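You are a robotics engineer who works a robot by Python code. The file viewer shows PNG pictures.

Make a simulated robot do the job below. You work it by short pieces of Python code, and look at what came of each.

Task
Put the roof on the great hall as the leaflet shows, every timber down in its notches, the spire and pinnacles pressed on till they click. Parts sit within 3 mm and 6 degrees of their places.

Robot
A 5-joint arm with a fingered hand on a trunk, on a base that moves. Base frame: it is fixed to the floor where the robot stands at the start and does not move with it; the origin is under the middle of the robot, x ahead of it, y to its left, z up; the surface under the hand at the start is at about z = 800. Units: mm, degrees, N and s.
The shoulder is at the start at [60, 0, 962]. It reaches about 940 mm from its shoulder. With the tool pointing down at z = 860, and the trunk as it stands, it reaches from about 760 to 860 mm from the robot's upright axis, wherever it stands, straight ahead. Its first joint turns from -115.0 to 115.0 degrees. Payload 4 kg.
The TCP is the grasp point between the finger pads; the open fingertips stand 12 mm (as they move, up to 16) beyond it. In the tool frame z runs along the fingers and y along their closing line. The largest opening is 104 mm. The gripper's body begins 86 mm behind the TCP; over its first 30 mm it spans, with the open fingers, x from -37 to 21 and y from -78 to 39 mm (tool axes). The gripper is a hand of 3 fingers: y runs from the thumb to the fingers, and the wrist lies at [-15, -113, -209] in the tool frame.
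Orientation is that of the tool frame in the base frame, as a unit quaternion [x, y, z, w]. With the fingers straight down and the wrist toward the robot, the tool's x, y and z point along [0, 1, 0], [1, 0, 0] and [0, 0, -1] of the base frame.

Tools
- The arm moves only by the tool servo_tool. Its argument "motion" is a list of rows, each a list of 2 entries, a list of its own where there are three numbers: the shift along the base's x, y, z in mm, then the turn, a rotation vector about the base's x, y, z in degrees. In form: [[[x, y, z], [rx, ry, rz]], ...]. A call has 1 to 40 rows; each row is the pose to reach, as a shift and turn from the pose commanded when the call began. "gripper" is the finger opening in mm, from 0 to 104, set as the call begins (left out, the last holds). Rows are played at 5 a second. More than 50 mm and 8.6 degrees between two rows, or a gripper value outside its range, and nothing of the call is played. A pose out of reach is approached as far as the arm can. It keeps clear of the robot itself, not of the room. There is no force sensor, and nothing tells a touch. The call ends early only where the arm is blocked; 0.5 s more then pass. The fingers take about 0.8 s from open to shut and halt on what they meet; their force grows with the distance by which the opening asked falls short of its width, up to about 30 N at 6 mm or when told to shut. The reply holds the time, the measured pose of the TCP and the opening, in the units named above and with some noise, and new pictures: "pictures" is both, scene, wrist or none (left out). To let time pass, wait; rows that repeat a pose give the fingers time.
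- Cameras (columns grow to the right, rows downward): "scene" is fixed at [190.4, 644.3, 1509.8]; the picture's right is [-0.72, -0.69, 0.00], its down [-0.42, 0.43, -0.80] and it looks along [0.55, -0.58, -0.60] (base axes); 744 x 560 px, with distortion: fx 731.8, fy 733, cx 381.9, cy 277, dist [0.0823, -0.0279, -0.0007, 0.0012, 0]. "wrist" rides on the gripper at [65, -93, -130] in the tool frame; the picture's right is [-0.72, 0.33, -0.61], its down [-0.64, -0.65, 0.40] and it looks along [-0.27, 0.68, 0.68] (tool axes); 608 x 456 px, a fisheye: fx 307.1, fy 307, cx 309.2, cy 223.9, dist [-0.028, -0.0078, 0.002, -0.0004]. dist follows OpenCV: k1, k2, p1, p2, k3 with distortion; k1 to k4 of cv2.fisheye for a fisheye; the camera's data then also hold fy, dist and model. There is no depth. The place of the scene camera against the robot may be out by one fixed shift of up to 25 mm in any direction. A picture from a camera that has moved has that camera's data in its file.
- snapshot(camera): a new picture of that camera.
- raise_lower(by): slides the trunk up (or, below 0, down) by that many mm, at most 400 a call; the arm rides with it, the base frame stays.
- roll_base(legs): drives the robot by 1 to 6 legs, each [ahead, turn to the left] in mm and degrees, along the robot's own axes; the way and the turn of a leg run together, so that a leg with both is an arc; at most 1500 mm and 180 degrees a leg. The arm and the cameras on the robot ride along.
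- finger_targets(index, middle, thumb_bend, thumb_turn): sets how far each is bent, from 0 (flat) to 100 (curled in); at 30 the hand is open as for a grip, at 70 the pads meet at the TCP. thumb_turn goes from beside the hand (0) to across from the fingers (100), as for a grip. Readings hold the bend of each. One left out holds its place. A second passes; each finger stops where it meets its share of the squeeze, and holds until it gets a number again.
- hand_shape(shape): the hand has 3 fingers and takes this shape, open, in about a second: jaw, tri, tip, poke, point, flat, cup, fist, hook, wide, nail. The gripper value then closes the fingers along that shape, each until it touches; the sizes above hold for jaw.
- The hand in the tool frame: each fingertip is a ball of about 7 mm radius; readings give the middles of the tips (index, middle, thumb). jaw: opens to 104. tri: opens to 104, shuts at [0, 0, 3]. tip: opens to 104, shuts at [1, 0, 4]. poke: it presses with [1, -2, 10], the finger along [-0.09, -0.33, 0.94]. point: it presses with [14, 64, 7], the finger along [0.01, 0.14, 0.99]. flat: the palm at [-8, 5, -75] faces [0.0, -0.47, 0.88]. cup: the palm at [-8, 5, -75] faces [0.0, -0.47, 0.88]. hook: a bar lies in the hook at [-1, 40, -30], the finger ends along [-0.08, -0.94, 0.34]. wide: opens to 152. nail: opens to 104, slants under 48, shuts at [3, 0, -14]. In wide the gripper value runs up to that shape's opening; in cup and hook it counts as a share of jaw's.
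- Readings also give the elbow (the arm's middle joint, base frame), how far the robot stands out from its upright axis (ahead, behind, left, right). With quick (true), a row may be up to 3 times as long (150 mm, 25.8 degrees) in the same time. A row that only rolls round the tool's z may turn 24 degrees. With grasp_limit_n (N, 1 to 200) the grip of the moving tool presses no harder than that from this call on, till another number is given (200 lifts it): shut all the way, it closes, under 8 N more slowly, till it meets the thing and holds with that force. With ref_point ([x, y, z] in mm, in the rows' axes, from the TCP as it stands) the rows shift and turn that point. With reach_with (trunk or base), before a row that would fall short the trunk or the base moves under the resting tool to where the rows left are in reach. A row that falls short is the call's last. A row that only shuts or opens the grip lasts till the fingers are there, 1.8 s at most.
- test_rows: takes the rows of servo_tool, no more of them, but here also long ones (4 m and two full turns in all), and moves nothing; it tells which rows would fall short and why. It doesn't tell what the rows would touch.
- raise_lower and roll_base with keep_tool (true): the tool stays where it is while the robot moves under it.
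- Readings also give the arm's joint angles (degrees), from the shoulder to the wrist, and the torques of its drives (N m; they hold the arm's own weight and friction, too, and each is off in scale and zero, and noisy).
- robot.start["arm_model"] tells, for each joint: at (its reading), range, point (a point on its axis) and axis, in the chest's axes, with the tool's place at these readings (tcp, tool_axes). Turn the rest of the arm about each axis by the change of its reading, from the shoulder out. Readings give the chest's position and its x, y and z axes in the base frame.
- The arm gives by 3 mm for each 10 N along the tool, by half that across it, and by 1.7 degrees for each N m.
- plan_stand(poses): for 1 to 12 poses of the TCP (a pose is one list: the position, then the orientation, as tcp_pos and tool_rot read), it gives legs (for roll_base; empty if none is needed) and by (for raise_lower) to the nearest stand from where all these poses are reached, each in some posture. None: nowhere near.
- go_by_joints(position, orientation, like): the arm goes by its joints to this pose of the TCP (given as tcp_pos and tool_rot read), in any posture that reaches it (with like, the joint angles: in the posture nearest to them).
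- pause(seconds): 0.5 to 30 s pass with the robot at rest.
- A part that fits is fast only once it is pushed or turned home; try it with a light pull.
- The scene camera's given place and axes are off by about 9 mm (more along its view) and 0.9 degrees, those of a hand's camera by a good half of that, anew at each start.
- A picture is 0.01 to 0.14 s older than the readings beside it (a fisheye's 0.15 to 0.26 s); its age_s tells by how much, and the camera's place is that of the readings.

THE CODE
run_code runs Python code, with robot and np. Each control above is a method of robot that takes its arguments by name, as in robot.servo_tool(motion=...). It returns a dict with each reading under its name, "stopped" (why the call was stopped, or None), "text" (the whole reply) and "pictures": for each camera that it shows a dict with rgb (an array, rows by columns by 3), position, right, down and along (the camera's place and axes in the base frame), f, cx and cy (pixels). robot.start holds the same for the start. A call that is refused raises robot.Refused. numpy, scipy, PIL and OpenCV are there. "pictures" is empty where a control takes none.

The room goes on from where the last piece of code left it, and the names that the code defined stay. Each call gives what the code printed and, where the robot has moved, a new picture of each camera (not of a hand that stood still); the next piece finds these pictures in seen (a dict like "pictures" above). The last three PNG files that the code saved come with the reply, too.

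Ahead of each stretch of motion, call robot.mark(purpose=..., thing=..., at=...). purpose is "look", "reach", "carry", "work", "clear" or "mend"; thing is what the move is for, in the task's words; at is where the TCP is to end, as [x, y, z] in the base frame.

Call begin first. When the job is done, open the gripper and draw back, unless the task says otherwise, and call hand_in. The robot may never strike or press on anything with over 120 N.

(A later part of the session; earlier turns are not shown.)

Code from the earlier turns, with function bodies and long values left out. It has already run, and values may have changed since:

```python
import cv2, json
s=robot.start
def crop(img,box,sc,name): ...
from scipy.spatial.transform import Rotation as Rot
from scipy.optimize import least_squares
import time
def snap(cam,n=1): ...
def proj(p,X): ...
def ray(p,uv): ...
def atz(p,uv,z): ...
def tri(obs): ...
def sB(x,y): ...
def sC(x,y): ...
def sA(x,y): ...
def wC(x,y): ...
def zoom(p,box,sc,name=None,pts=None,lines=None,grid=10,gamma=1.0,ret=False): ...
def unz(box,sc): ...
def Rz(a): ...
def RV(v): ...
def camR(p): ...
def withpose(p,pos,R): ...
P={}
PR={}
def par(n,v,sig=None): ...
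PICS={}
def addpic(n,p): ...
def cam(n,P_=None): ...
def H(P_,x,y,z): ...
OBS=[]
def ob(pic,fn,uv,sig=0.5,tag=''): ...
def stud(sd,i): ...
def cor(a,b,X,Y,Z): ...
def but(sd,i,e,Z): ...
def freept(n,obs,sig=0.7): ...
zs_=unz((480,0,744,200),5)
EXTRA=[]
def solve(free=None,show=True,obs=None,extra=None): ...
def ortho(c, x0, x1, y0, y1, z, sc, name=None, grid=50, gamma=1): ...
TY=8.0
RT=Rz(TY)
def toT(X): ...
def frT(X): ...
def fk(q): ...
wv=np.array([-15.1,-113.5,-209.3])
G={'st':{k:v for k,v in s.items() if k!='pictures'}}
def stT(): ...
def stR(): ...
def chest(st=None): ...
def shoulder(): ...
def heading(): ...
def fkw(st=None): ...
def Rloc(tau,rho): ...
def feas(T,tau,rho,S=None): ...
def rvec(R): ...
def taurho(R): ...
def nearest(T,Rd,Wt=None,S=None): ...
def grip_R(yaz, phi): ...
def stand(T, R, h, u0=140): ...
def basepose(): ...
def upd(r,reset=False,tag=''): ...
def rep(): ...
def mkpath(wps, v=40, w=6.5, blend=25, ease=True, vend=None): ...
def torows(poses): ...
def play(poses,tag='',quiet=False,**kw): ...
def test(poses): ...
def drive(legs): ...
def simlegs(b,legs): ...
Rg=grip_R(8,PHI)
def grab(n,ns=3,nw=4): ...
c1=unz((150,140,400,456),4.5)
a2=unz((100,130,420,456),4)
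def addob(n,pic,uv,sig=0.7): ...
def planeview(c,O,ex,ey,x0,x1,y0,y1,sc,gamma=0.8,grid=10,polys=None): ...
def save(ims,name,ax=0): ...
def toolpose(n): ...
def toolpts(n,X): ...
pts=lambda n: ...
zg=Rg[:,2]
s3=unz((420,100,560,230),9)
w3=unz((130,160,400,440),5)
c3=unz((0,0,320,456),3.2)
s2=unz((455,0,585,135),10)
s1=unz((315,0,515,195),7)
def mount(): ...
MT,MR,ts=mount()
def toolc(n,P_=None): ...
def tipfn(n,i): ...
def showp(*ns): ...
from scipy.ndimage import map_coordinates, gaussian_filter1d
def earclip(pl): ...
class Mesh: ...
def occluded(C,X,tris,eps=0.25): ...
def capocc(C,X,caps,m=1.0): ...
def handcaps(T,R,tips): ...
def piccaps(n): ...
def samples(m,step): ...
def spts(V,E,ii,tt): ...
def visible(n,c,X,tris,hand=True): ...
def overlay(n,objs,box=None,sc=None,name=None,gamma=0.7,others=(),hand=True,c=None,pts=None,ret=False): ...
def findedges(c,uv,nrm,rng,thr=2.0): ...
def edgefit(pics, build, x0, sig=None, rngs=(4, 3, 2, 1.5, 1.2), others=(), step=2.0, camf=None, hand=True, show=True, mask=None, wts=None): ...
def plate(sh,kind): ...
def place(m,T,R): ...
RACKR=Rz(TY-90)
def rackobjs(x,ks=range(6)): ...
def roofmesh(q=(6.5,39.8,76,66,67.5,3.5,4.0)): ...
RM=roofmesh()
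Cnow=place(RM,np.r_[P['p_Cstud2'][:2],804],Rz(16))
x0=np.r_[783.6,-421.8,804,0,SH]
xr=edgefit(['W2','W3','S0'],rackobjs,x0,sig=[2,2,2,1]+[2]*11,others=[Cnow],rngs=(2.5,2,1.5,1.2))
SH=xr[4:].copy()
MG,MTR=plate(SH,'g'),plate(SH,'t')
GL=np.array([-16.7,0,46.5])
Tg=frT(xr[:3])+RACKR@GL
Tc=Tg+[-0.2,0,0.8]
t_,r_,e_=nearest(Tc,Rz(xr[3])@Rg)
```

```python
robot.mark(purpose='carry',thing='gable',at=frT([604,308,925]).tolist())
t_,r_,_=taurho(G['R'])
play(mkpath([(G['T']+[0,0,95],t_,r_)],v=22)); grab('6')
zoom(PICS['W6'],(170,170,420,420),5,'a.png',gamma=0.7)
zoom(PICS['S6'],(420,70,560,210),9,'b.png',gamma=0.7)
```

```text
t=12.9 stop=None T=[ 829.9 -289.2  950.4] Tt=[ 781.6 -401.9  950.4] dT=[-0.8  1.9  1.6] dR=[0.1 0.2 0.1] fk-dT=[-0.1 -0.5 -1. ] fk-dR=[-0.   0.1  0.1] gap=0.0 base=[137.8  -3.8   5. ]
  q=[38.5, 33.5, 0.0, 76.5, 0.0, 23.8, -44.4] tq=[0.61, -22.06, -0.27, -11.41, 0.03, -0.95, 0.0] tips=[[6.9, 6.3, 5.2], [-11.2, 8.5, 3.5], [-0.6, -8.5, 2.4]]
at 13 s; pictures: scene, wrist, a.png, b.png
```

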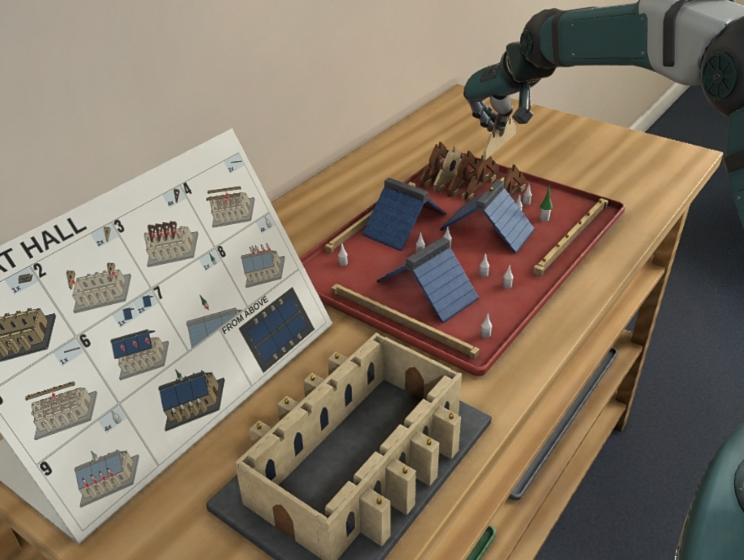

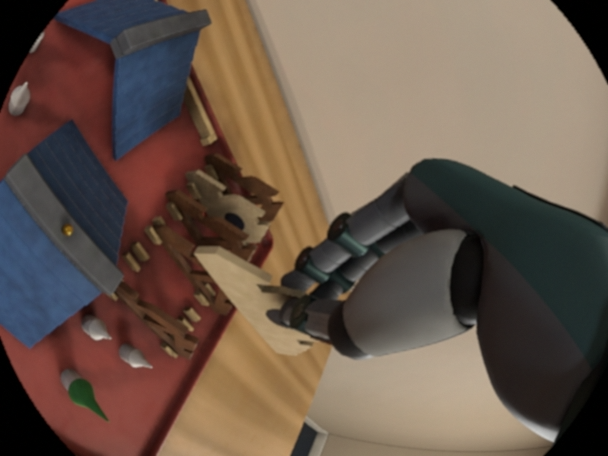

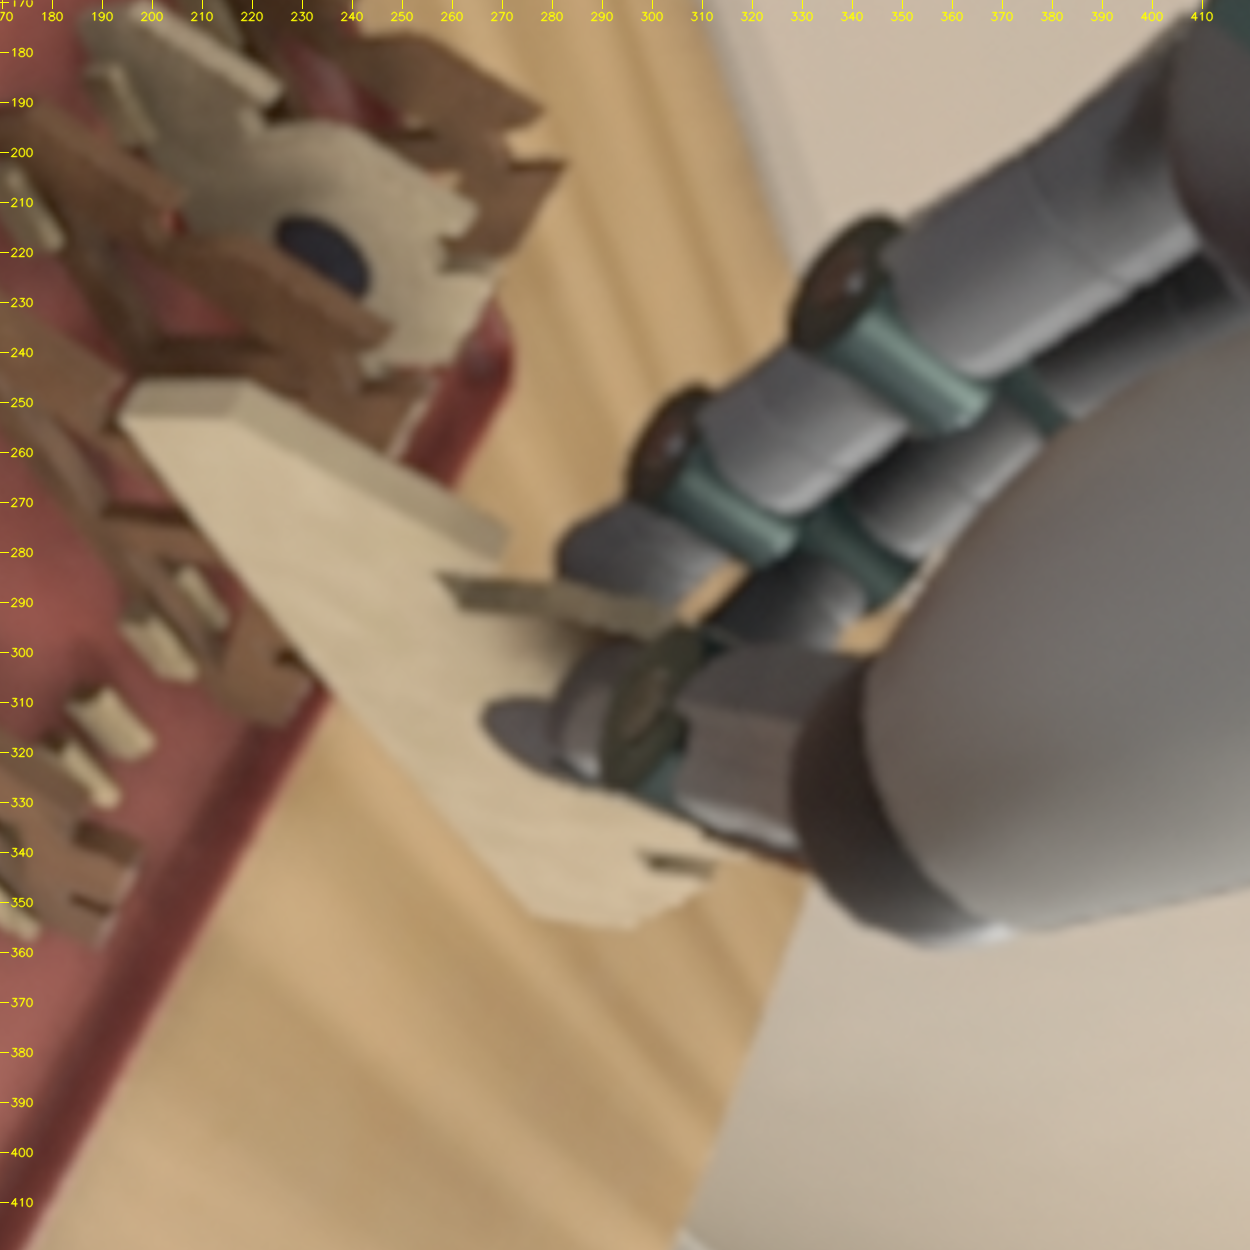

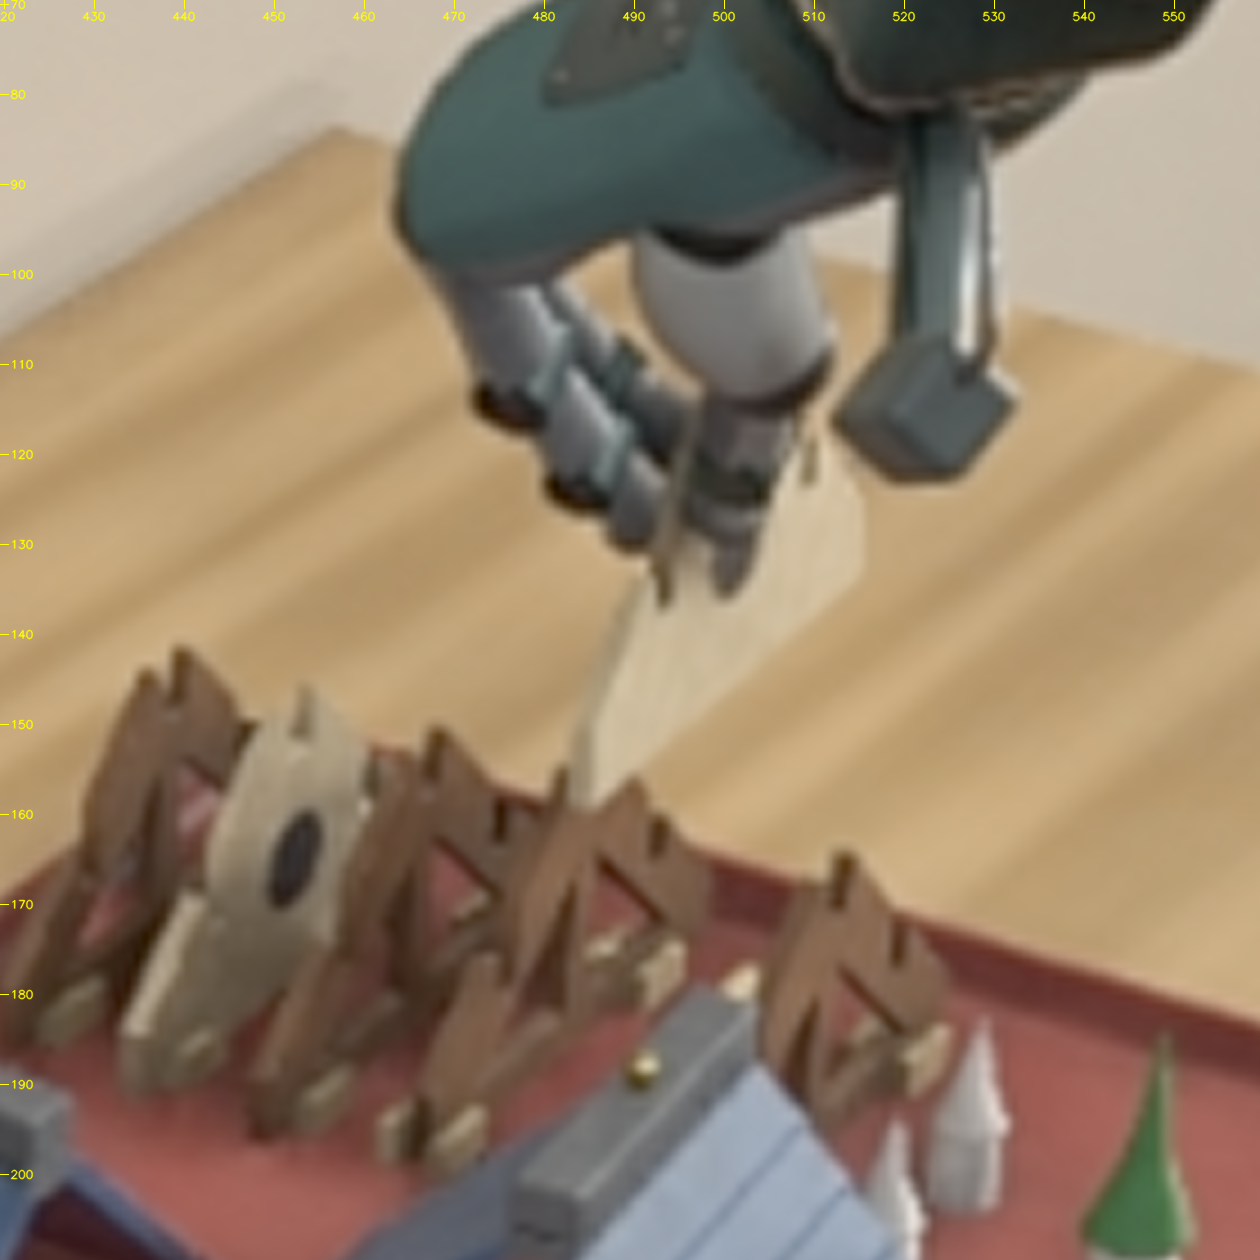

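```python
MT,MR,ts=mount(); print(MT); print(ts)
def posefit(pics,m,T,R,sig=(4,4,4,6,6,6),rngs=(6,4,3,2,1.5,1.2),**kw):
    f=lambda x:[place(m,T+x[:3],RV(x[3:])@R)]
    x=edgefit(pics,f,np.zeros(6),sig=sig,rngs=rngs,**kw); return T+x[:3],RV(x[3:])@R
Tt,Rt=toolc('W6'); Rn=Rt@Rg.T@RACKR; Tn=Tt-Rn@GL
Tq,Rq=posefit(['W6'],MG,Tn,Rn); print(toT(Tq),RT.T@rvec(Rq@RACKR.T))
Tq,Rq=posefit(['W6','S6'],MG,Tq,Rq,rngs=(3,2,1.5,1.2)); print(toT(Tq),RT.T@rvec(Rq@RACKR.T),'tcp in plate',Rq.T@(Tt-Tq))
save([overlay('W6',[place(MG,Tq,Rq)],box=(180,230,340,370),sc=6,ret=True),overlay('S6',[place(MG,Tq,Rq)],box=(465,100,535,170),sc=12,ret=True)],'a.png',1)
```

```text
[  64.1  -94.  -129.2]
[[  64.5  -94.6 -132.3]
 [  64.4  -94.1 -130.7]
 [  64.9  -93.6 -129.7]
 [  63.3  -92.8 -129.2]
 [  64.1  -94.9 -127.5]
 [  64.4  -95.  -127.5]
 [  62.9  -92.9 -127.4]]
fit [-4.48, 5.51, 2.81, 4.5, 1.91, 0.61] +- [0.52, 0.63, 0.51, 0.23, 0.37, 0.22] n {'W6': 122} mad 0.55
[ 778.9 -414.3  905.7] [4.9 1.5 1. ]
fit [-2.18, 2.09, 1.79, -0.08, 1.44, 0.79] +- [0.55, 0.61, 0.51, 0.22, 0.36, 0.22] n {'W6': 107, 'S6': 112} mad 0.44
[ 777.  -411.9  907.5] [5.  2.9 1.7] tcp in plate [-11.6   3.8  41.3]
at 13 s; pictures: a.png
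```

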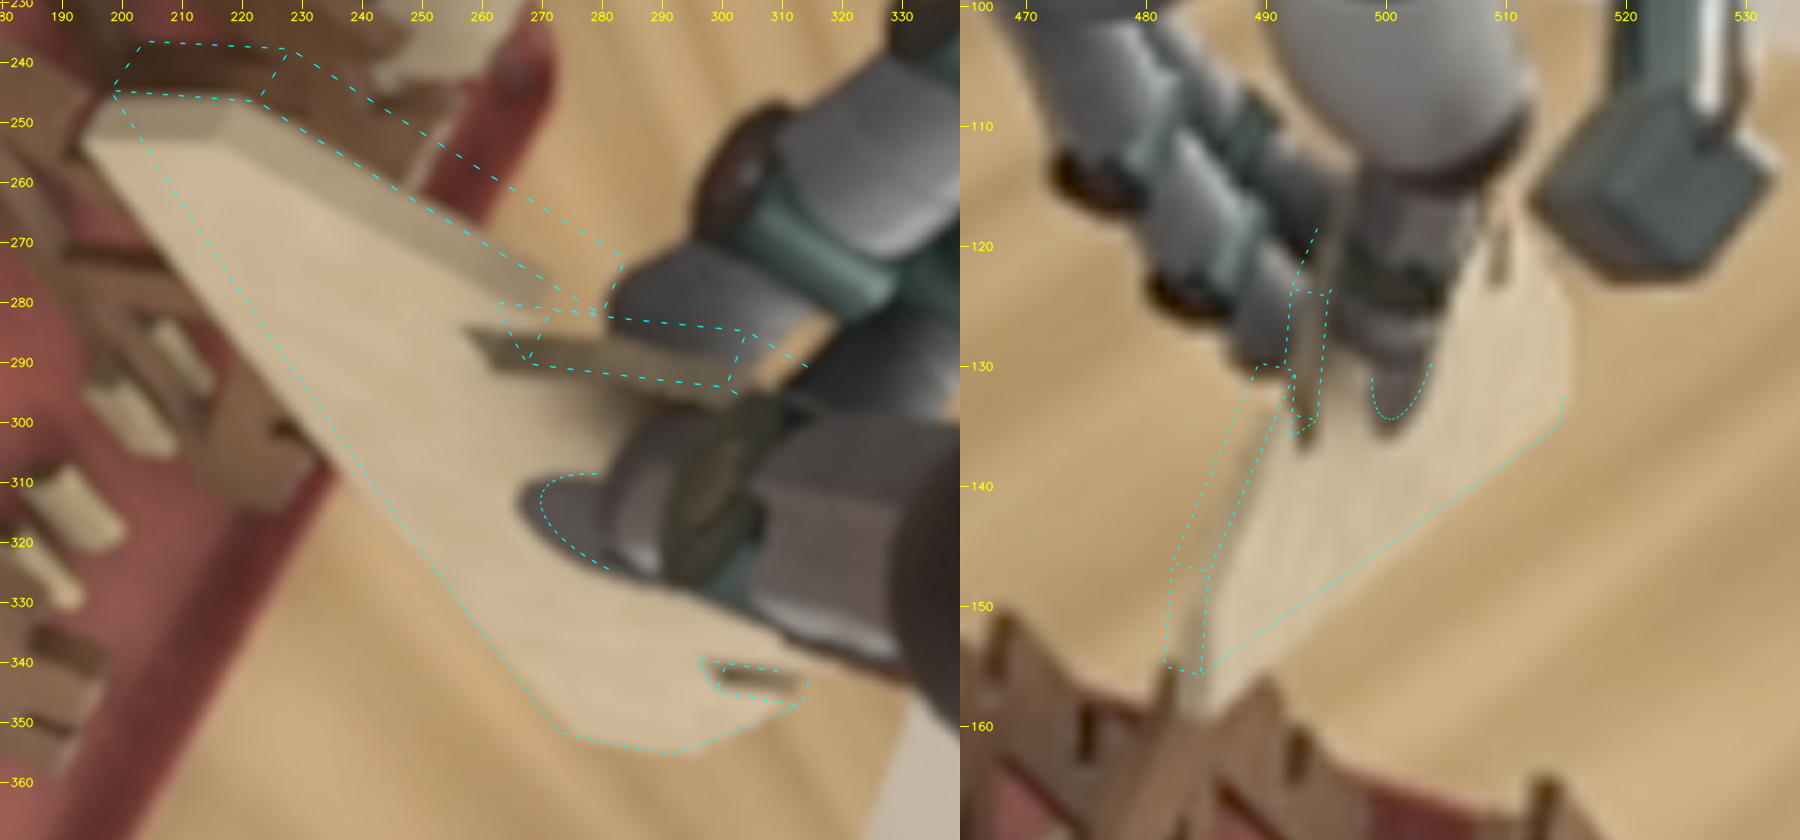

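```python
MT=np.array([64.7,-93.4,-129.8])
def pnp(obs,T,R,sig=(10,10,10,15,15,15)):
    def res(x): return np.concatenate([(proj(cam(n),T+x[:3]+RV(x[3:])@R@np.array(X,float))[0]-uv)/0.7 for n,X,uv in obs]+[x/np.array(sig)])
    o=least_squares(res,np.zeros(6)); x=o.x; print('pnp res',np.round(o.fun[:-6]*.7,1).tolist()); return T+x[:3],RV(x[3:])@R
w6=unz((170,170,420,420),5); s6=unz((420,70,560,210),9); hw,hs=SH[:2]; th=SH[8]/2
obs=[('W6',(-hw,-th,0),w6(117,420)),('W6',(-hw,th,0),w6(140,378)),('W6',(-hw,-th,hs),w6(228,418)),('W6',(-hw,th,hs),w6(252,378)),('W6',(hw,-th,0),w6(532,915)),('W6',(hw,-th,hs),w6(632,930)),('W6',(-SH[6],th,36.6),w6(512,528)),('S6',(hw,-th,0),s6(866,570)),('S6',(-hw,-th,0),s6(594,808))]
Tq,Rq=pnp(obs,Tn,Rn); print(toT(Tq),RT.T@rvec(Rq@RACKR.T),'tcp in plate',Rq.T@(Tt-Tq))
f=lambda x:[place(plate(x[6:],'g'),Tq+x[:3],RV(x[3:6])@Rq)]
x=edgefit(['W6','S6'],f,np.r_[np.zeros(6),SH],sig=[3]*6+[1]*11,rngs=(2.5,2,1.5,1.2),step=1.5)
Tq2,Rq2=Tq+x[:3],RV(x[3:6])@Rq; print(toT(Tq2),RT.T@rvec(Rq2@RACKR.T),'tcp in plate',Rq2.T@(Tt-Tq2))
save([overlay('W6',f(x),box=(180,230,340,370),sc=6,ret=True),overlay('S6',f(x),box=(465,100,535,170),sc=12,ret=True)],'a.png',1)
```

```text
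pnp res [0.3, -0.3, 0.8, 0.3, -1.0, 0.3, -0.8, 0.0, 1.1, 0.3, -1.3, 0.1, 1.2, -0.4, -0.6, 0.5, -0.1, 0.3]
[ 779.6 -420.5  901. ] [-0.1  3.2  2.3] tcp in plate [-16.6   0.9  48.6]
fit [-0.55, 0.23, -0.13, 0.35, 0.65, 0.15, 56.5, 15.58, 70.84, 5.41, 52.93, 26.22, 33.37, 27.53, 4.9, 30.19, 10.99] +- [0.54, 0.73, 0.67, 0.34, 0.44, 0.25, 0.56, 0.3, 0.76, 1.0, 1.0, 0.38, 0.45, 0.35, 0.1, 0.48, 0.4] n {'W6': 250, 'S6': 211} mad 0.16
[ 779.1 -420.2  900.8] [0.3 3.8 2.4] tcp in plate [-16.6   1.   48.6]
at 13 s; pictures: a.png
```

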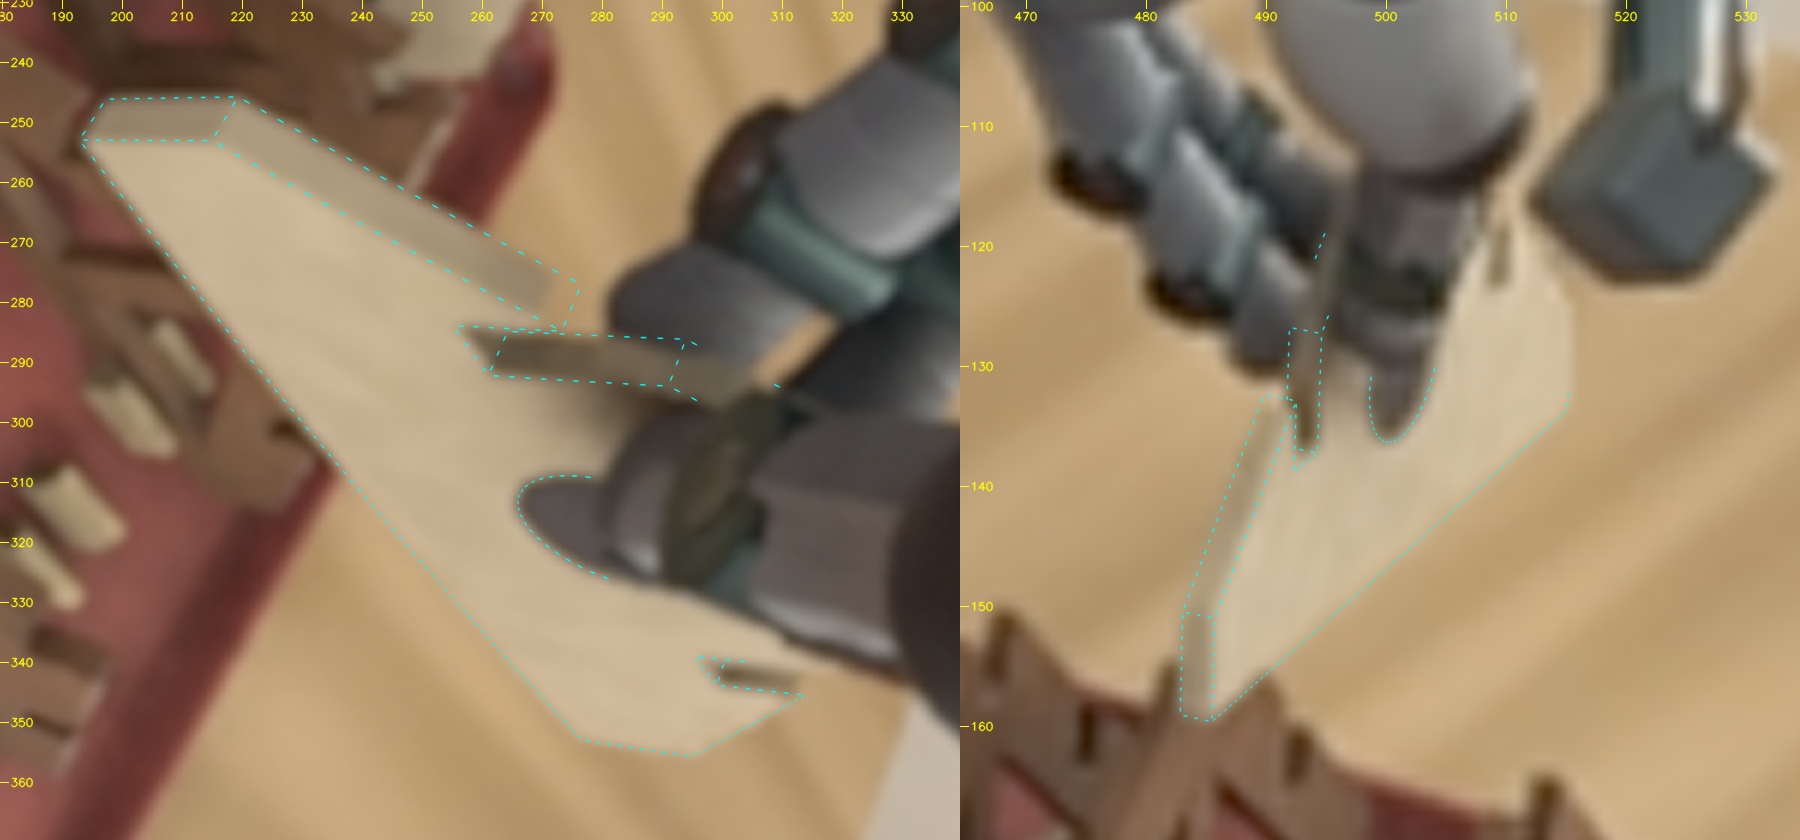

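```python
SH=np.array([56.3,15.4,70.8,5.4,53,26.2,33.6,27.4,5.0,30.1,10.8]); MG,MTR=plate(SH,'g'),plate(SH,'t')
Tq,Rq=posefit(['W6','S6'],MG,Tq2,Rq2,rngs=(2,1.5,1.2),step=1.5)
Tt,Rt=toolc('W6'); IH=(Rt.T@(Tq-Tt),Rt.T@Rq); print(IH[0],RT.T@rvec(Rq@RACKR.T))
HS=dict(W2=62.,L2=122.,Wr=57.3,Wi=46.7,Li=116.5,hb=71.,nw=3.3,nd=8.,ch=1.5,pitch=45.,bx=90.,bw=7.8,bd=12.2)
def hallmesh(h):
    g=type('o',(),h); m=Mesh()
    for sg in(1,-1):
        # inner part of the wall with notches, profile along y
        pl=[(-g.Li,-g.hb),(g.Li,-g.hb),(g.Li,-g.nd)]
        for k in(2.5,1.5,.5,-.5,-1.5,-2.5):
            y=k*g.pitch
            if k<2.5: pl+=[(y+g.nw+g.ch,0),(y+g.nw,-2*g.ch),(y+g.nw,-g.nd)]
            if k>-2.5: pl+=[(y-g.nw,-g.nd),(y-g.nw,-2*g.ch),(y-g.nw-g.ch,0)]
        pl+=[(-g.Li,-g.nd)]
        o=len(m.V); ne=len(m.E); m.prism(pl,sg*g.Wi,sg*g.Wr); n=len(pl)
        for i in range(o,len(m.V)): m.V[i]=[m.V[i][1],m.V[i][0],m.V[i][2]]
        m.E[ne:]=[e for e in m.E[ne:] if not(e[0]>=o+n and e[1]>=o+n and abs(m.V[e[0]][2])+abs(m.V[e[1]][2])<1e-6) and not(m.V[e[0]][2]<-30 and m.V[e[1]][2]<-30 and e[1]>=o+n)]
        m.box(sg*g.Wr,sg*g.W2,-g.L2,g.L2,-g.hb,0,edges=False); m.box(-g.Wr,g.Wr,sg*g.Li,sg*g.L2,-g.hb,0,edges=False)
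        m.line([(-g.Wr,sg*g.Li,0),(g.Wr,sg*g.Li,0)]); m.line([(-g.Wi,sg*g.Li,-g.hb),(g.Wi,sg*g.Li,-g.hb)])
        for k in(2.5,1.5,.5,-.5,-1.5,-2.5): m.line([(sg*g.Wr,k*g.pitch-g.nw-g.ch,0),(sg*g.Wr,k*g.pitch+g.nw+g.ch,0)])
        for k in(1.5,.5,-.5,-1.5): m.box(sg*g.W2,sg*g.bx,k*g.pitch-g.bw,k*g.pitch+g.bw,-g.hb,-g.bd)
        for s2_ in(1,-1): m.line([(sg*g.W2,s2_*g.L2,0),(sg*g.W2,s2_*g.L2,-g.hb)])
    for z in(0,-g.hb): m.line([(g.W2,g.L2,z),(g.W2,-g.L2,z),(-g.W2,-g.L2,z),(-g.W2,g.L2,z)],True)
    return m.done()
HK=list(HS)
f=lambda x:[place(hallmesh(dict(zip(HK,x[4:]))),x[:3],Rz(x[3]))]
x=edgefit(['S0','W0','W1'],f,np.r_[P['hall'][:2],P['zt'],P['hall'][2],[HS[k] for k in HK]],sig=[2,2,2,1]+[1.5]*len(HK),rngs=(2,1.5,1.2),step=2)
HP=x[:4].copy(); HS=dict(zip(HK,x[4:])); print({k:round(v,2) for k,v in HS.items()}); MH=hallmesh(HS)
overlay('S0',f(x),name='a.png',box=(225,325,470,560),sc=6)
def hallT(x,y,z): return HP[:3]+Rz(HP[3])@np.array([x,y,z],float)
def toolfor(Tp,Rp,IH): R=Rp@IH[1].T; return Tp-R@IH[0],R
Tpl,Rpl=toolfor(hallT(0,112.5,-HS['nd']),Rz(HP[3]),IH); print(toT(Tpl),taurho(Rpl))
for h in(90,60): print(stand(Tpl,Rpl,h))
```

```text
fit [-0.14, 0.25, 0.23, -0.01, -0.01, -0.03] +- [0.25, 0.33, 0.3, 0.18, 0.18, 0.12] n {'W6': 248, 'S6': 209} mad 0.17
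[11.1 -3.  49.3] [0.3 3.8 2.4]
fit [585.97, 279.34, 884.29, 7.85, 62.35, 122.36, 57.31, 46.91, 116.93, 69.25, 2.7, 8.34, 1.47, 45.08, 89.99, 8.03, 11.8] +- [0.03, 0.03, 0.07, 0.02, 0.04, 0.06, 0.09, 0.04, 0.06, 0.14, 0.07, 0.25, 0.08, 0.03, 0.06, 0.05, 0.12] n {'S0': 2047, 'W0': 1517, 'W1': 1649} mad 0.2
{'W2': np.float64(62.35), 'L2': np.float64(122.36), 'Wr': np.float64(57.31), 'Wi': np.float64(46.91), 'Li': np.float64(116.93), 'hb': np.float64(69.25), 'nw': np.float64(2.7), 'nd': np.float64(8.34), 'ch': np.float64(1.47), 'pitch': np.float64(45.08), 'bx': np.float64(89.99), 'bw': np.float64(8.03), 'bd': np.float64(11.8)}
[603.9 308.1 924.1] (np.float64(49.56065508972503), np.float64(-41.883887056458306), np.float64(63.54884758802122))
(array([ 140. , -406.4,   90. ]), np.float64(646.5061864606485), np.float64(55.54884758802121))
(array([ 140. , -354.6,   60. ]), np.float64(593.4748649814361), np.float64(55.54884758802121))
at 13 s; pictures: a.png
```

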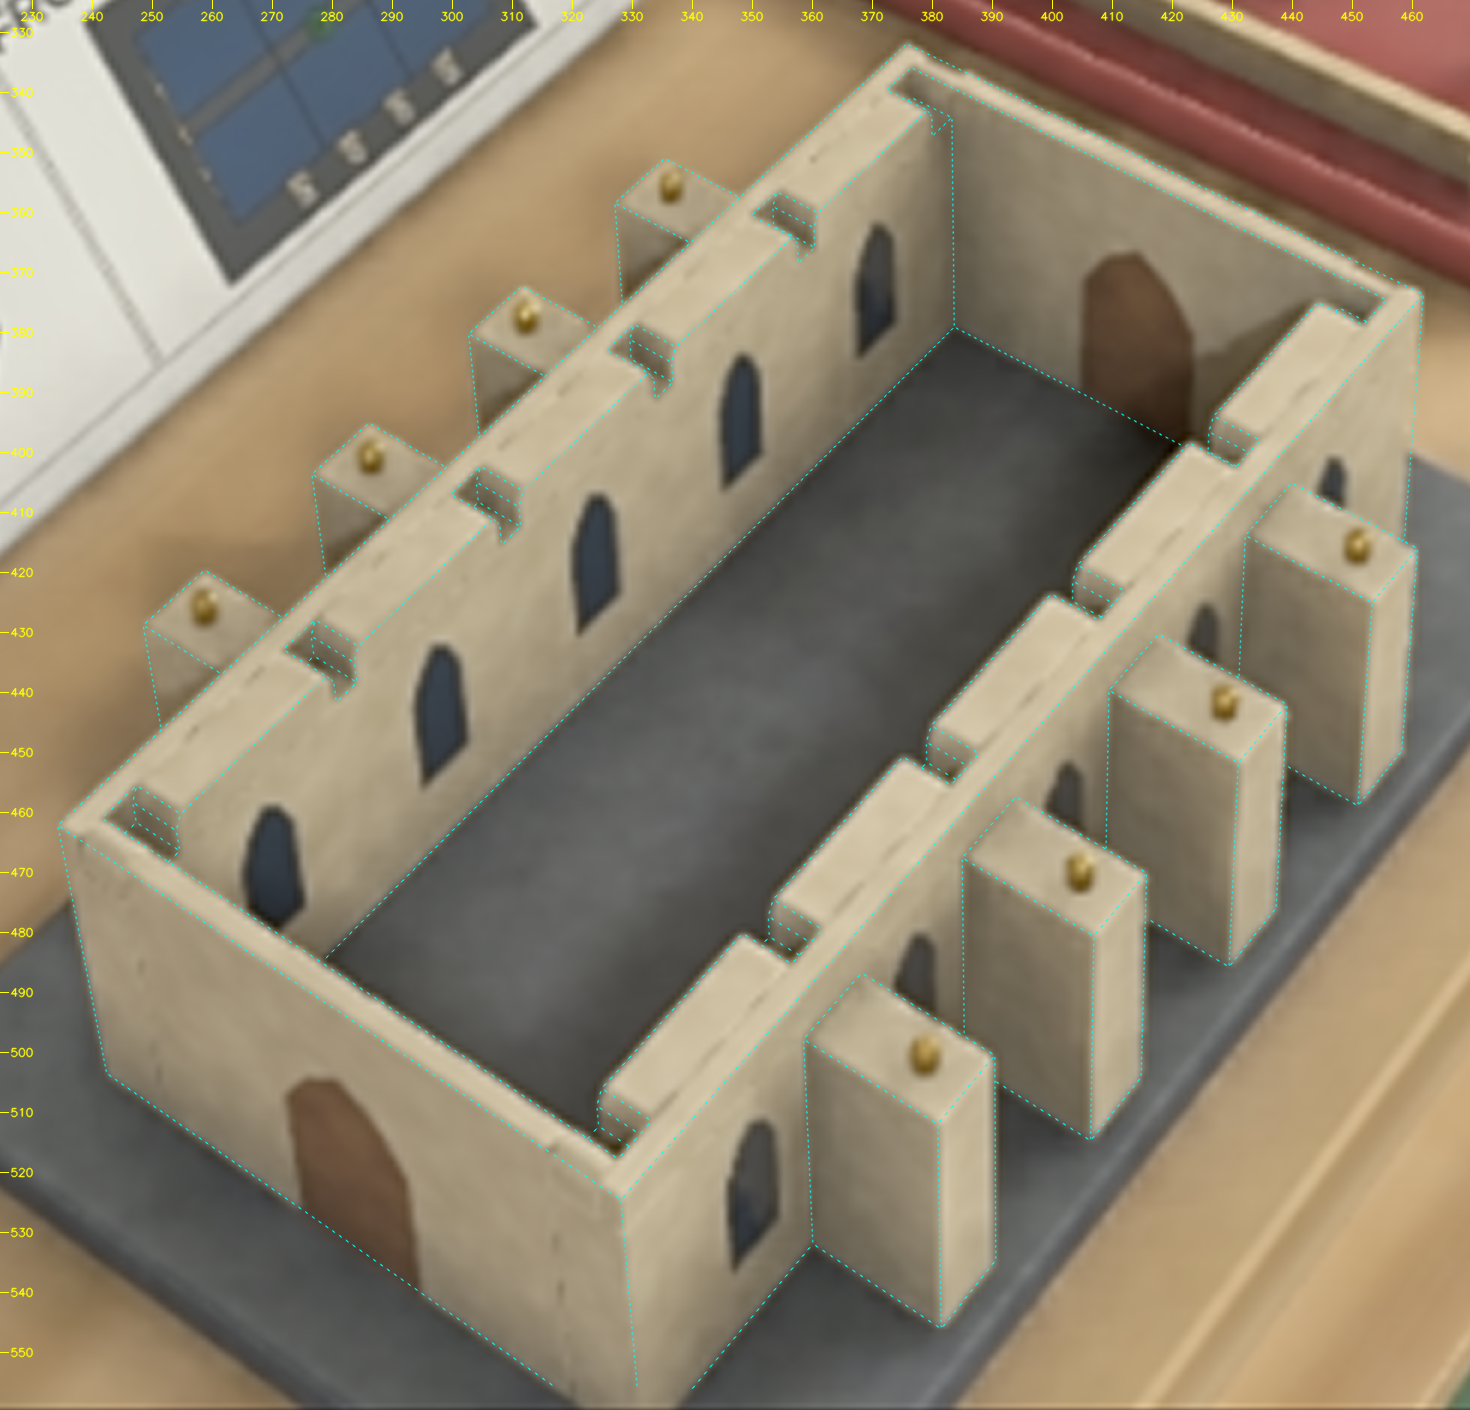

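```python
def wrap(a): return (a+180)%360-180
def legs_to(T,R,hfin=None,u0=140,rev=None,extra=0):
    # turn, straight along the table, turn; ends with the shoulder in the plane that the tool pose needs
    b=basepose(); h=hfin if hfin is not None else 90
    for i in range(5):
        tg=stand(T,R,h,u0)[0]; d=tg[:2]-b[:2]; L=np.linalg.norm(d); dr=np.degrees(np.arctan2(d[1],d[0]))
        back=(d[1]<0) if rev is None else rev
        hd=wrap(dr+180) if back else dr
        if hfin is None: h=hd
    legs=[[0,wrap(hd-b[2])],[-L if back else L,0]]
    if hfin is not None and abs(wrap(hfin-hd))>.3: legs.append([0,wrap(hfin-hd)])
    if abs(legs[0][1])<0.3: legs=legs[1:]
    print('legs',np.round(legs,1).tolist(),'->',simlegs(b,legs),stand(T,R,h,u0)[1:]); return legs
def radial(T,r,z):
    S=shoulder(); d=np.array(T[:2])-S[:2]; return np.r_[S[:2]+d/np.linalg.norm(d)*r,z]
t_,r_,_=taurho(Rpl)
robot.mark(purpose='carry',thing='gable',at=Tpl.tolist())
play(mkpath([(radial(G['T'],590,962),t_,r_)],v=35))
r=robot.raise_lower(by=80); upd(r,True); rep()
legs=legs_to(Tpl,Rpl); drive(legs); grab('7')
```

```text
t=14.4 stop=None T=[ 721.4 -237.1  963.4] Tt=[ 681.4 -335.2  963.4] dT=[-1.  -0.5  1.4] dR=[0.  0.3 0.1] fk-dT=[-0.4  1.2  0.2] fk-dR=[-0.  -0.1 -0. ] gap=0.0 base=[137.9  -3.8   5. ]
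  q=[38.5, 11.8, 0.0, 107.7, 0.0, 11.1, -42.0] tq=[0.71, -15.08, -0.29, -11.0, 0.03, -0.89, 0.03] tips=[[4.8, 6.7, 3.4], [-11.0, 7.0, 1.8], [0.0, -7.5, 2.3]]
t=15.9 stop=None T=[ 721.4 -235.3 1043. ] Tt=[ 681.6 -333.4 1043. ] dT=[0. 0. 0.] dR=[-0.  -0.   0.1] fk-dT=[-0.3  0.5 -0.3] fk-dR=[ 0.   0.  -0.1] gap=0.0 base=[138.3  -2.8   5. ]
  q=[38.5, 11.9, 0.0, 107.6, 0.0, 11.3, -42.0] tq=[0.47, -15.73, -0.32, -11.12, 0.0, -0.85, 0.0] tips=[[4.8, 6.7, 3.4], [-11.2, 7.3, 4.4], [0.0, -7.5, 2.3]]
legs [[0.0, 85.3], [-404.0, 0.0]] -> [ 140.  -406.7   90.2] (np.float64(646.9629810729539), np.float64(55.54884758802121))
t=22.1 stop=None T=[ 491.9  181.  1042. ] Tt=[ 512.3  110.8 1042. ] dT=[0. 0. 0.] dR=[ 0.  -0.   0.2] fk-dT=[0.2 0.4 0.7] fk-dR=[-0.   0.  -0.2] gap=0.0 base=[ 144.5 -407.3   90.9]
  q=[38.5, 11.8, 0.0, 107.9, 0.0, 10.7, -41.8] tq=[0.98, -15.18, -0.28, -11.15, 0.02, -0.85, -0.03] tips=[[4.1, 5.7, 3.7], [-10.7, 7.3, 2.9], [0.0, -7.5, 2.3]]
at 22 s; pictures: scene, wrist
```

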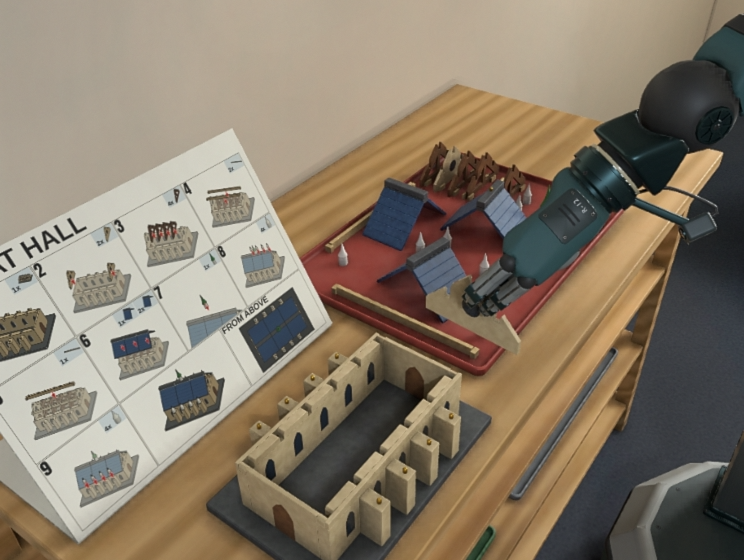

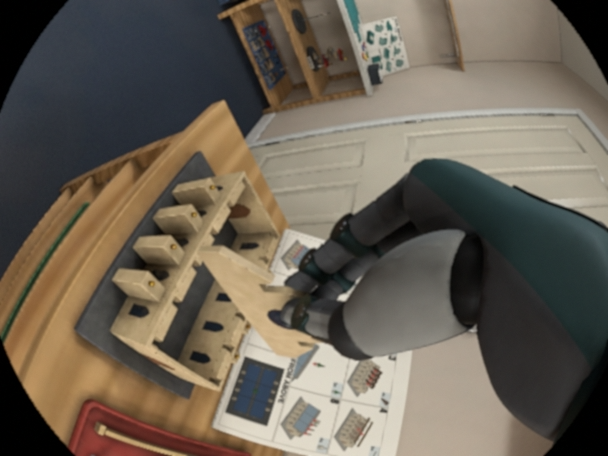

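```python
Tt,Rt=toolc('W7'); Tn,Rn=Tt+Rt@IH[0],Rt@IH[1]
HO=place(MH,HP[:3],Rz(HP[3]))
save([overlay('W7',[place(MG,Tn,Rn),HO],box=(70,150,340,400),sc=4,ret=True),overlay('S7',[place(MG,Tn,Rn)],box=(415,240,540,365),sc=8,ret=True)],'a.png',1)
print(Tt-stT(),rvec(Rt@stR().T))
```

```text
[ 0.  -0.3 -0.3] [-0.   0.  -0.1]
at 22 s; pictures: none, as the robot has not moved
```

View /workdir/runs/start0/a.png

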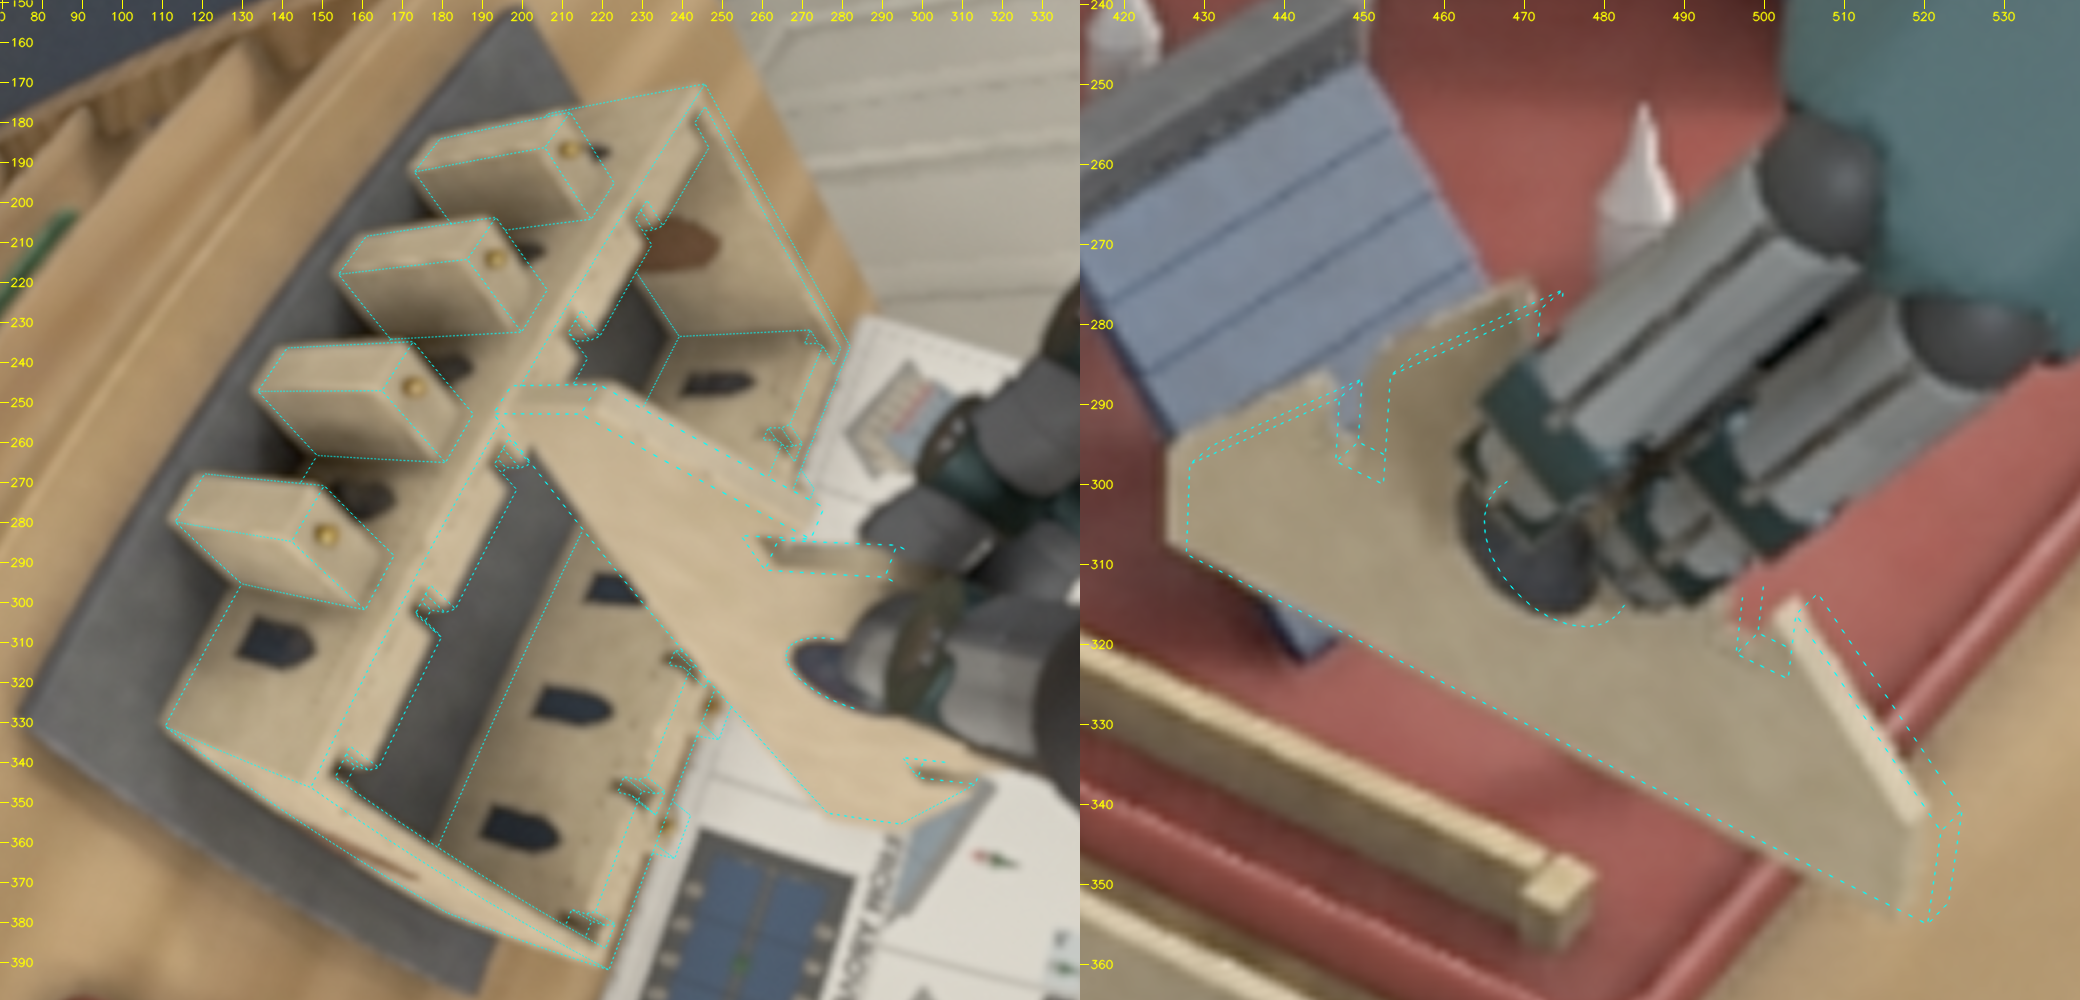

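```python
EDG={}
def collect(key,n,fn,others=(),rng=2,step=3,sig=1.2,mask=None):
    m,V=fn(P); c=cam(n); tris=np.concatenate([V[m.F]]+[W_[o.F] for o,W_ in others])
    ii,tt=samples(m,step); X=spts(V,m.E,ii,tt); ok=visible(n,c,X,tris)
    if mask: ok&=mask(n,X,proj(c,X))
    ii,tt,X=ii[ok],tt[ok],X[ok]; d=V[m.E[ii,1]]-V[m.E[ii,0]]; d/=np.linalg.norm(d,axis=1)[:,None]; uv=proj(c,X); t=proj(c,X+d*.2)-uv; ln=np.linalg.norm(t,axis=1); t/=ln[:,None]; nr=np.c_[-t[:,1],t[:,0]]
    off,w=findedges(c,uv,nr,rng); w=w*np.minimum(1,np.sqrt(ln/.2*step/3))/np.sqrt(1+((off-np.median(off)*0)/(rng*.5))**2); g=w>0
    EDG[(key,n)]=(fn,ii[g],tt[g],uv[g]+nr[g]*off[g,None],nr[g],w[g]/sig)
def edgeres(Q):
    out=[];cs={};ob_={}
    for (key,n),(fn,ii,tt,q,nr,w) in EDG.items():
        if n not in cs: cs[n]=cam(n,Q)
        if key not in ob_: ob_[key]=fn(Q)
        m,V=ob_[key]; out.append(((proj(cs[n],spts(V,m.E,ii,tt))-q)*nr).sum(1)*w)
    return np.concatenate(out) if out else np.zeros(0)
EXTRA.append(edgeres)
par('hsc',[1.0],0.02); par('psc',[1.0],0.02)
hallfn=lambda Q:(MH,(MH.V*Q['hsc'])@Rz(Q['hall'][2]).T+np.r_[Q['hall'][:2],Q['zt']])
def freeobj(key,m,T,R,sc=None):
    par('o_'+key,np.zeros(6),[5,5,5,5,5,5])
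    return lambda Q:(m,(m.V*(Q[sc] if sc else 1))@(RV(Q['o_'+key][3:])@R).T+T+Q['o_'+key][:3])
T7,R7=posefit(['W7','S7'],MG,Tn,Rn,rngs=(4,3,2,1.5),step=1.5)
f6=freeobj('g6',MG,Tq,Rq,'psc'); f7=freeobj('g7',MG,T7,R7,'psc')
for it,rng in enumerate((3,2,1.5)):
    for n in('S0','W0','W1'): collect('hall',n,hallfn,rng=rng)
    collect('hall','W7',hallfn,[f7(P)],rng=rng)
    for n in('W6','S6'): collect('g6',n,f6,rng=rng,step=2)
    for n in('W7','S7'): collect('g7',n,f7,rng=rng,step=2)
    t0=time.time(); solve(show=False); print(time.time()-t0)
showp('s_t','s_r','w_t','w_r','hall','pitch','zt','hsc','psc','o_g6','o_g7',*[k for k in P if k.startswith('e_')])
save([overlay('W7',[f7(P),hallfn(P)],box=(70,150,340,400),sc=4,ret=True),overlay('S7',[f7(P)],box=(415,240,540,365),sc=8,ret=True)],'b.png',1)
```

```text
fit [2.07, 0.78, -0.4, 0.06, -0.17, -1.74] +- [0.09, 0.08, 0.08, 0.19, 0.12, 0.08] n {'W7': 251, 'S7': 308} mad 0.36
7.703977823257446
6.667370319366455
5.590669393539429
s_t [-9.28, 4.41, -14.73]
s_r [-0.66, -0.42, 0.26]
w_t [-0.75, -7.07, 13.42]
w_r [-0.12, 0.18, -0.41]
hall [585.56, 278.56, 7.88]
pitch [45.11]
zt [884.07]
hsc [1.0]
psc [1.01]
o_g6 [0.39, -1.06, -0.1, 0.23, -0.19, 0.12]
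o_g7 [0.72, 0.21, 0.93, 0.46, 0.13, 0.19]
e_tW0 [0.14, -0.26, -0.36]
e_rW0 [0.05, -0.0, -0.01]
e_tW1 [-0.02, 0.31, 0.23]
e_rW1 [0.05, -0.02, 0.01]
e_tW2 [-0.01, -0.2, -0.13]
e_rW2 [-0.16, 0.09, -0.1]
e_tW3 [-0.15, 0.18, -0.09]
e_rW3 [0.02, 0.09, 0.05]
e_tW4 [-0.0, 0.0, 0.0]
e_rW4 [0.0, -0.0, -0.0]
e_tW5 [-0.0, -0.0, 0.0]
e_rW5 [-0.0, -0.0, -0.0]
e_tW6 [0.02, 0.01, 0.02]
e_rW6 [0.01, -0.02, 0.0]
e_tW7 [0.01, -0.03, 0.32]
e_rW7 [0.13, -0.08, -0.0]
at 22 s; pictures: none, as the robot has not moved
```

```python
HP=np.r_[P['hall'][:2],P['zt'],P['hall'][2]]; print(P['hsc'],np.round(P['psc'],4).tolist())
MG=plate(SH*P['psc'],'g'); SH=SH*P['psc']; MTR=plate(SH,'t'); 
f6_,f7_=f6,f7
def hall(): return place(MH,HP[:3],Rz(HP[3]))
T7,R7=posefit(['W7','S7'],MG,T7+P['o_g7'][:3],RV(P['o_g7'][3:])@R7,rngs=(2,1.5),step=1.5)
def toolraw(n):
    p=PICS['W'+n[1:]]; R=p['R']@MR.T; return p['position']-R@MT,R
def inhand(n,T,R): Tt,Rt=toolc(n); return (Rt.T@(T-Tt),Rt.T@R)
IH7=inhand('W7',T7,R7); print(IH[0],IH7[0],rvec(IH7[1]@IH[1].T)); IH=IH7
def target(Tp,Rp,IH,Wt=None):
    # feasible tool pose that puts the part's origin at Tp, as near to Rp as the arm allows
    T,R=toolfor(Tp,Rp,IH)
    for i in range(2):
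        t,r,e=nearest(T,R,Wt); Rf=feas(T,t,r); T=Tp-Rf@IH[0]
    return T,t,r,RT.T@e
Th,t_,r_,e_=target(hallT(0,112.5,7),Rz(HP[3]),IH); print(toT(Th),t_,r_,e_)
ps=mkpath([(Th+[0,0,45]-0.0,t_,r_),(Th,t_,r_)],v=35,blend=40); test(ps)
play(ps); grab('8')
Tt,Rt=toolc('W8'); Tn,Rn=Tt+Rt@IH[0],Rt@IH[1]
T8,R8=posefit(['W8','S8'],MG,Tn,Rn,rngs=(3,2,1.5),step=1.5,others=[hall()])
def inhall(T,R): Rh=Rz(HP[3]); return Rh.T@(T-HP[:3]),rvec(Rh.T@R)
print('in hall',*inhall(T8,R8))
save([overlay('W8',[place(MG,T8,R8),hall()],box=(150,210,340,400),sc=5,ret=True),overlay('S8',[place(MG,T8,R8),hall()],box=(220,385,360,543),sc=6.013,ret=True)[:950]],'a.png',1)
```

```text
[1.] [1.0077]
fit [0.1, 0.01, 0.02, -0.04, 0.09, 0.08] +- [0.08, 0.07, 0.07, 0.17, 0.11, 0.07] n {'W7': 252, 'S7': 358} mad 0.22
[11.1 -3.  49.3] [ 8.9 -2.3 50.9] [0.4 0.  1.4]
[600.2 307.  939.3] 49.32130055223266 -42.7837545045581 [-0.2 -0.3 -0.4]
every row is in reach
fingertips at the last pose, as now bent (base frame): [[549.0, 393.0, 934.0], [562.0, 397.0, 943.0], [554.0, 381.0, 937.0]]
t=24.5 stop=None T=[552.  387.8 938.7] Tt=[600.6 307.2 938.7] dT=[ 0.3  0.2 -0.6] dR=[ 0.3 -0.   0.1] fk-dT=[-1.1  0.   0.1] fk-dR=[-0.2 -0.1  0. ] gap=0.0 base=[ 144.5 -407.6   90.9]
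  q=[34.8, 54.3, 0.0, 56.4, 0.0, 19.8, -42.8] tq=[0.89, -27.59, -0.41, -11.38, 0.03, -1.02, -0.04] tips=[[4.1, 5.7, 3.7], [-10.7, 7.3, 2.9], [-1.7, -7.2, 3.1]]
fit [1.3, 1.18, -1.47, -0.39, 0.14, -0.26] +- [0.1, 0.08, 0.09, 0.18, 0.13, 0.08] n {'W8': 245, 'S8': 306} mad 0.32
in hall [  1.3 112.9   5.6] [-0.3 -0.3 -0.7]
at 24 s; pictures: scene, wrist, a.png
```

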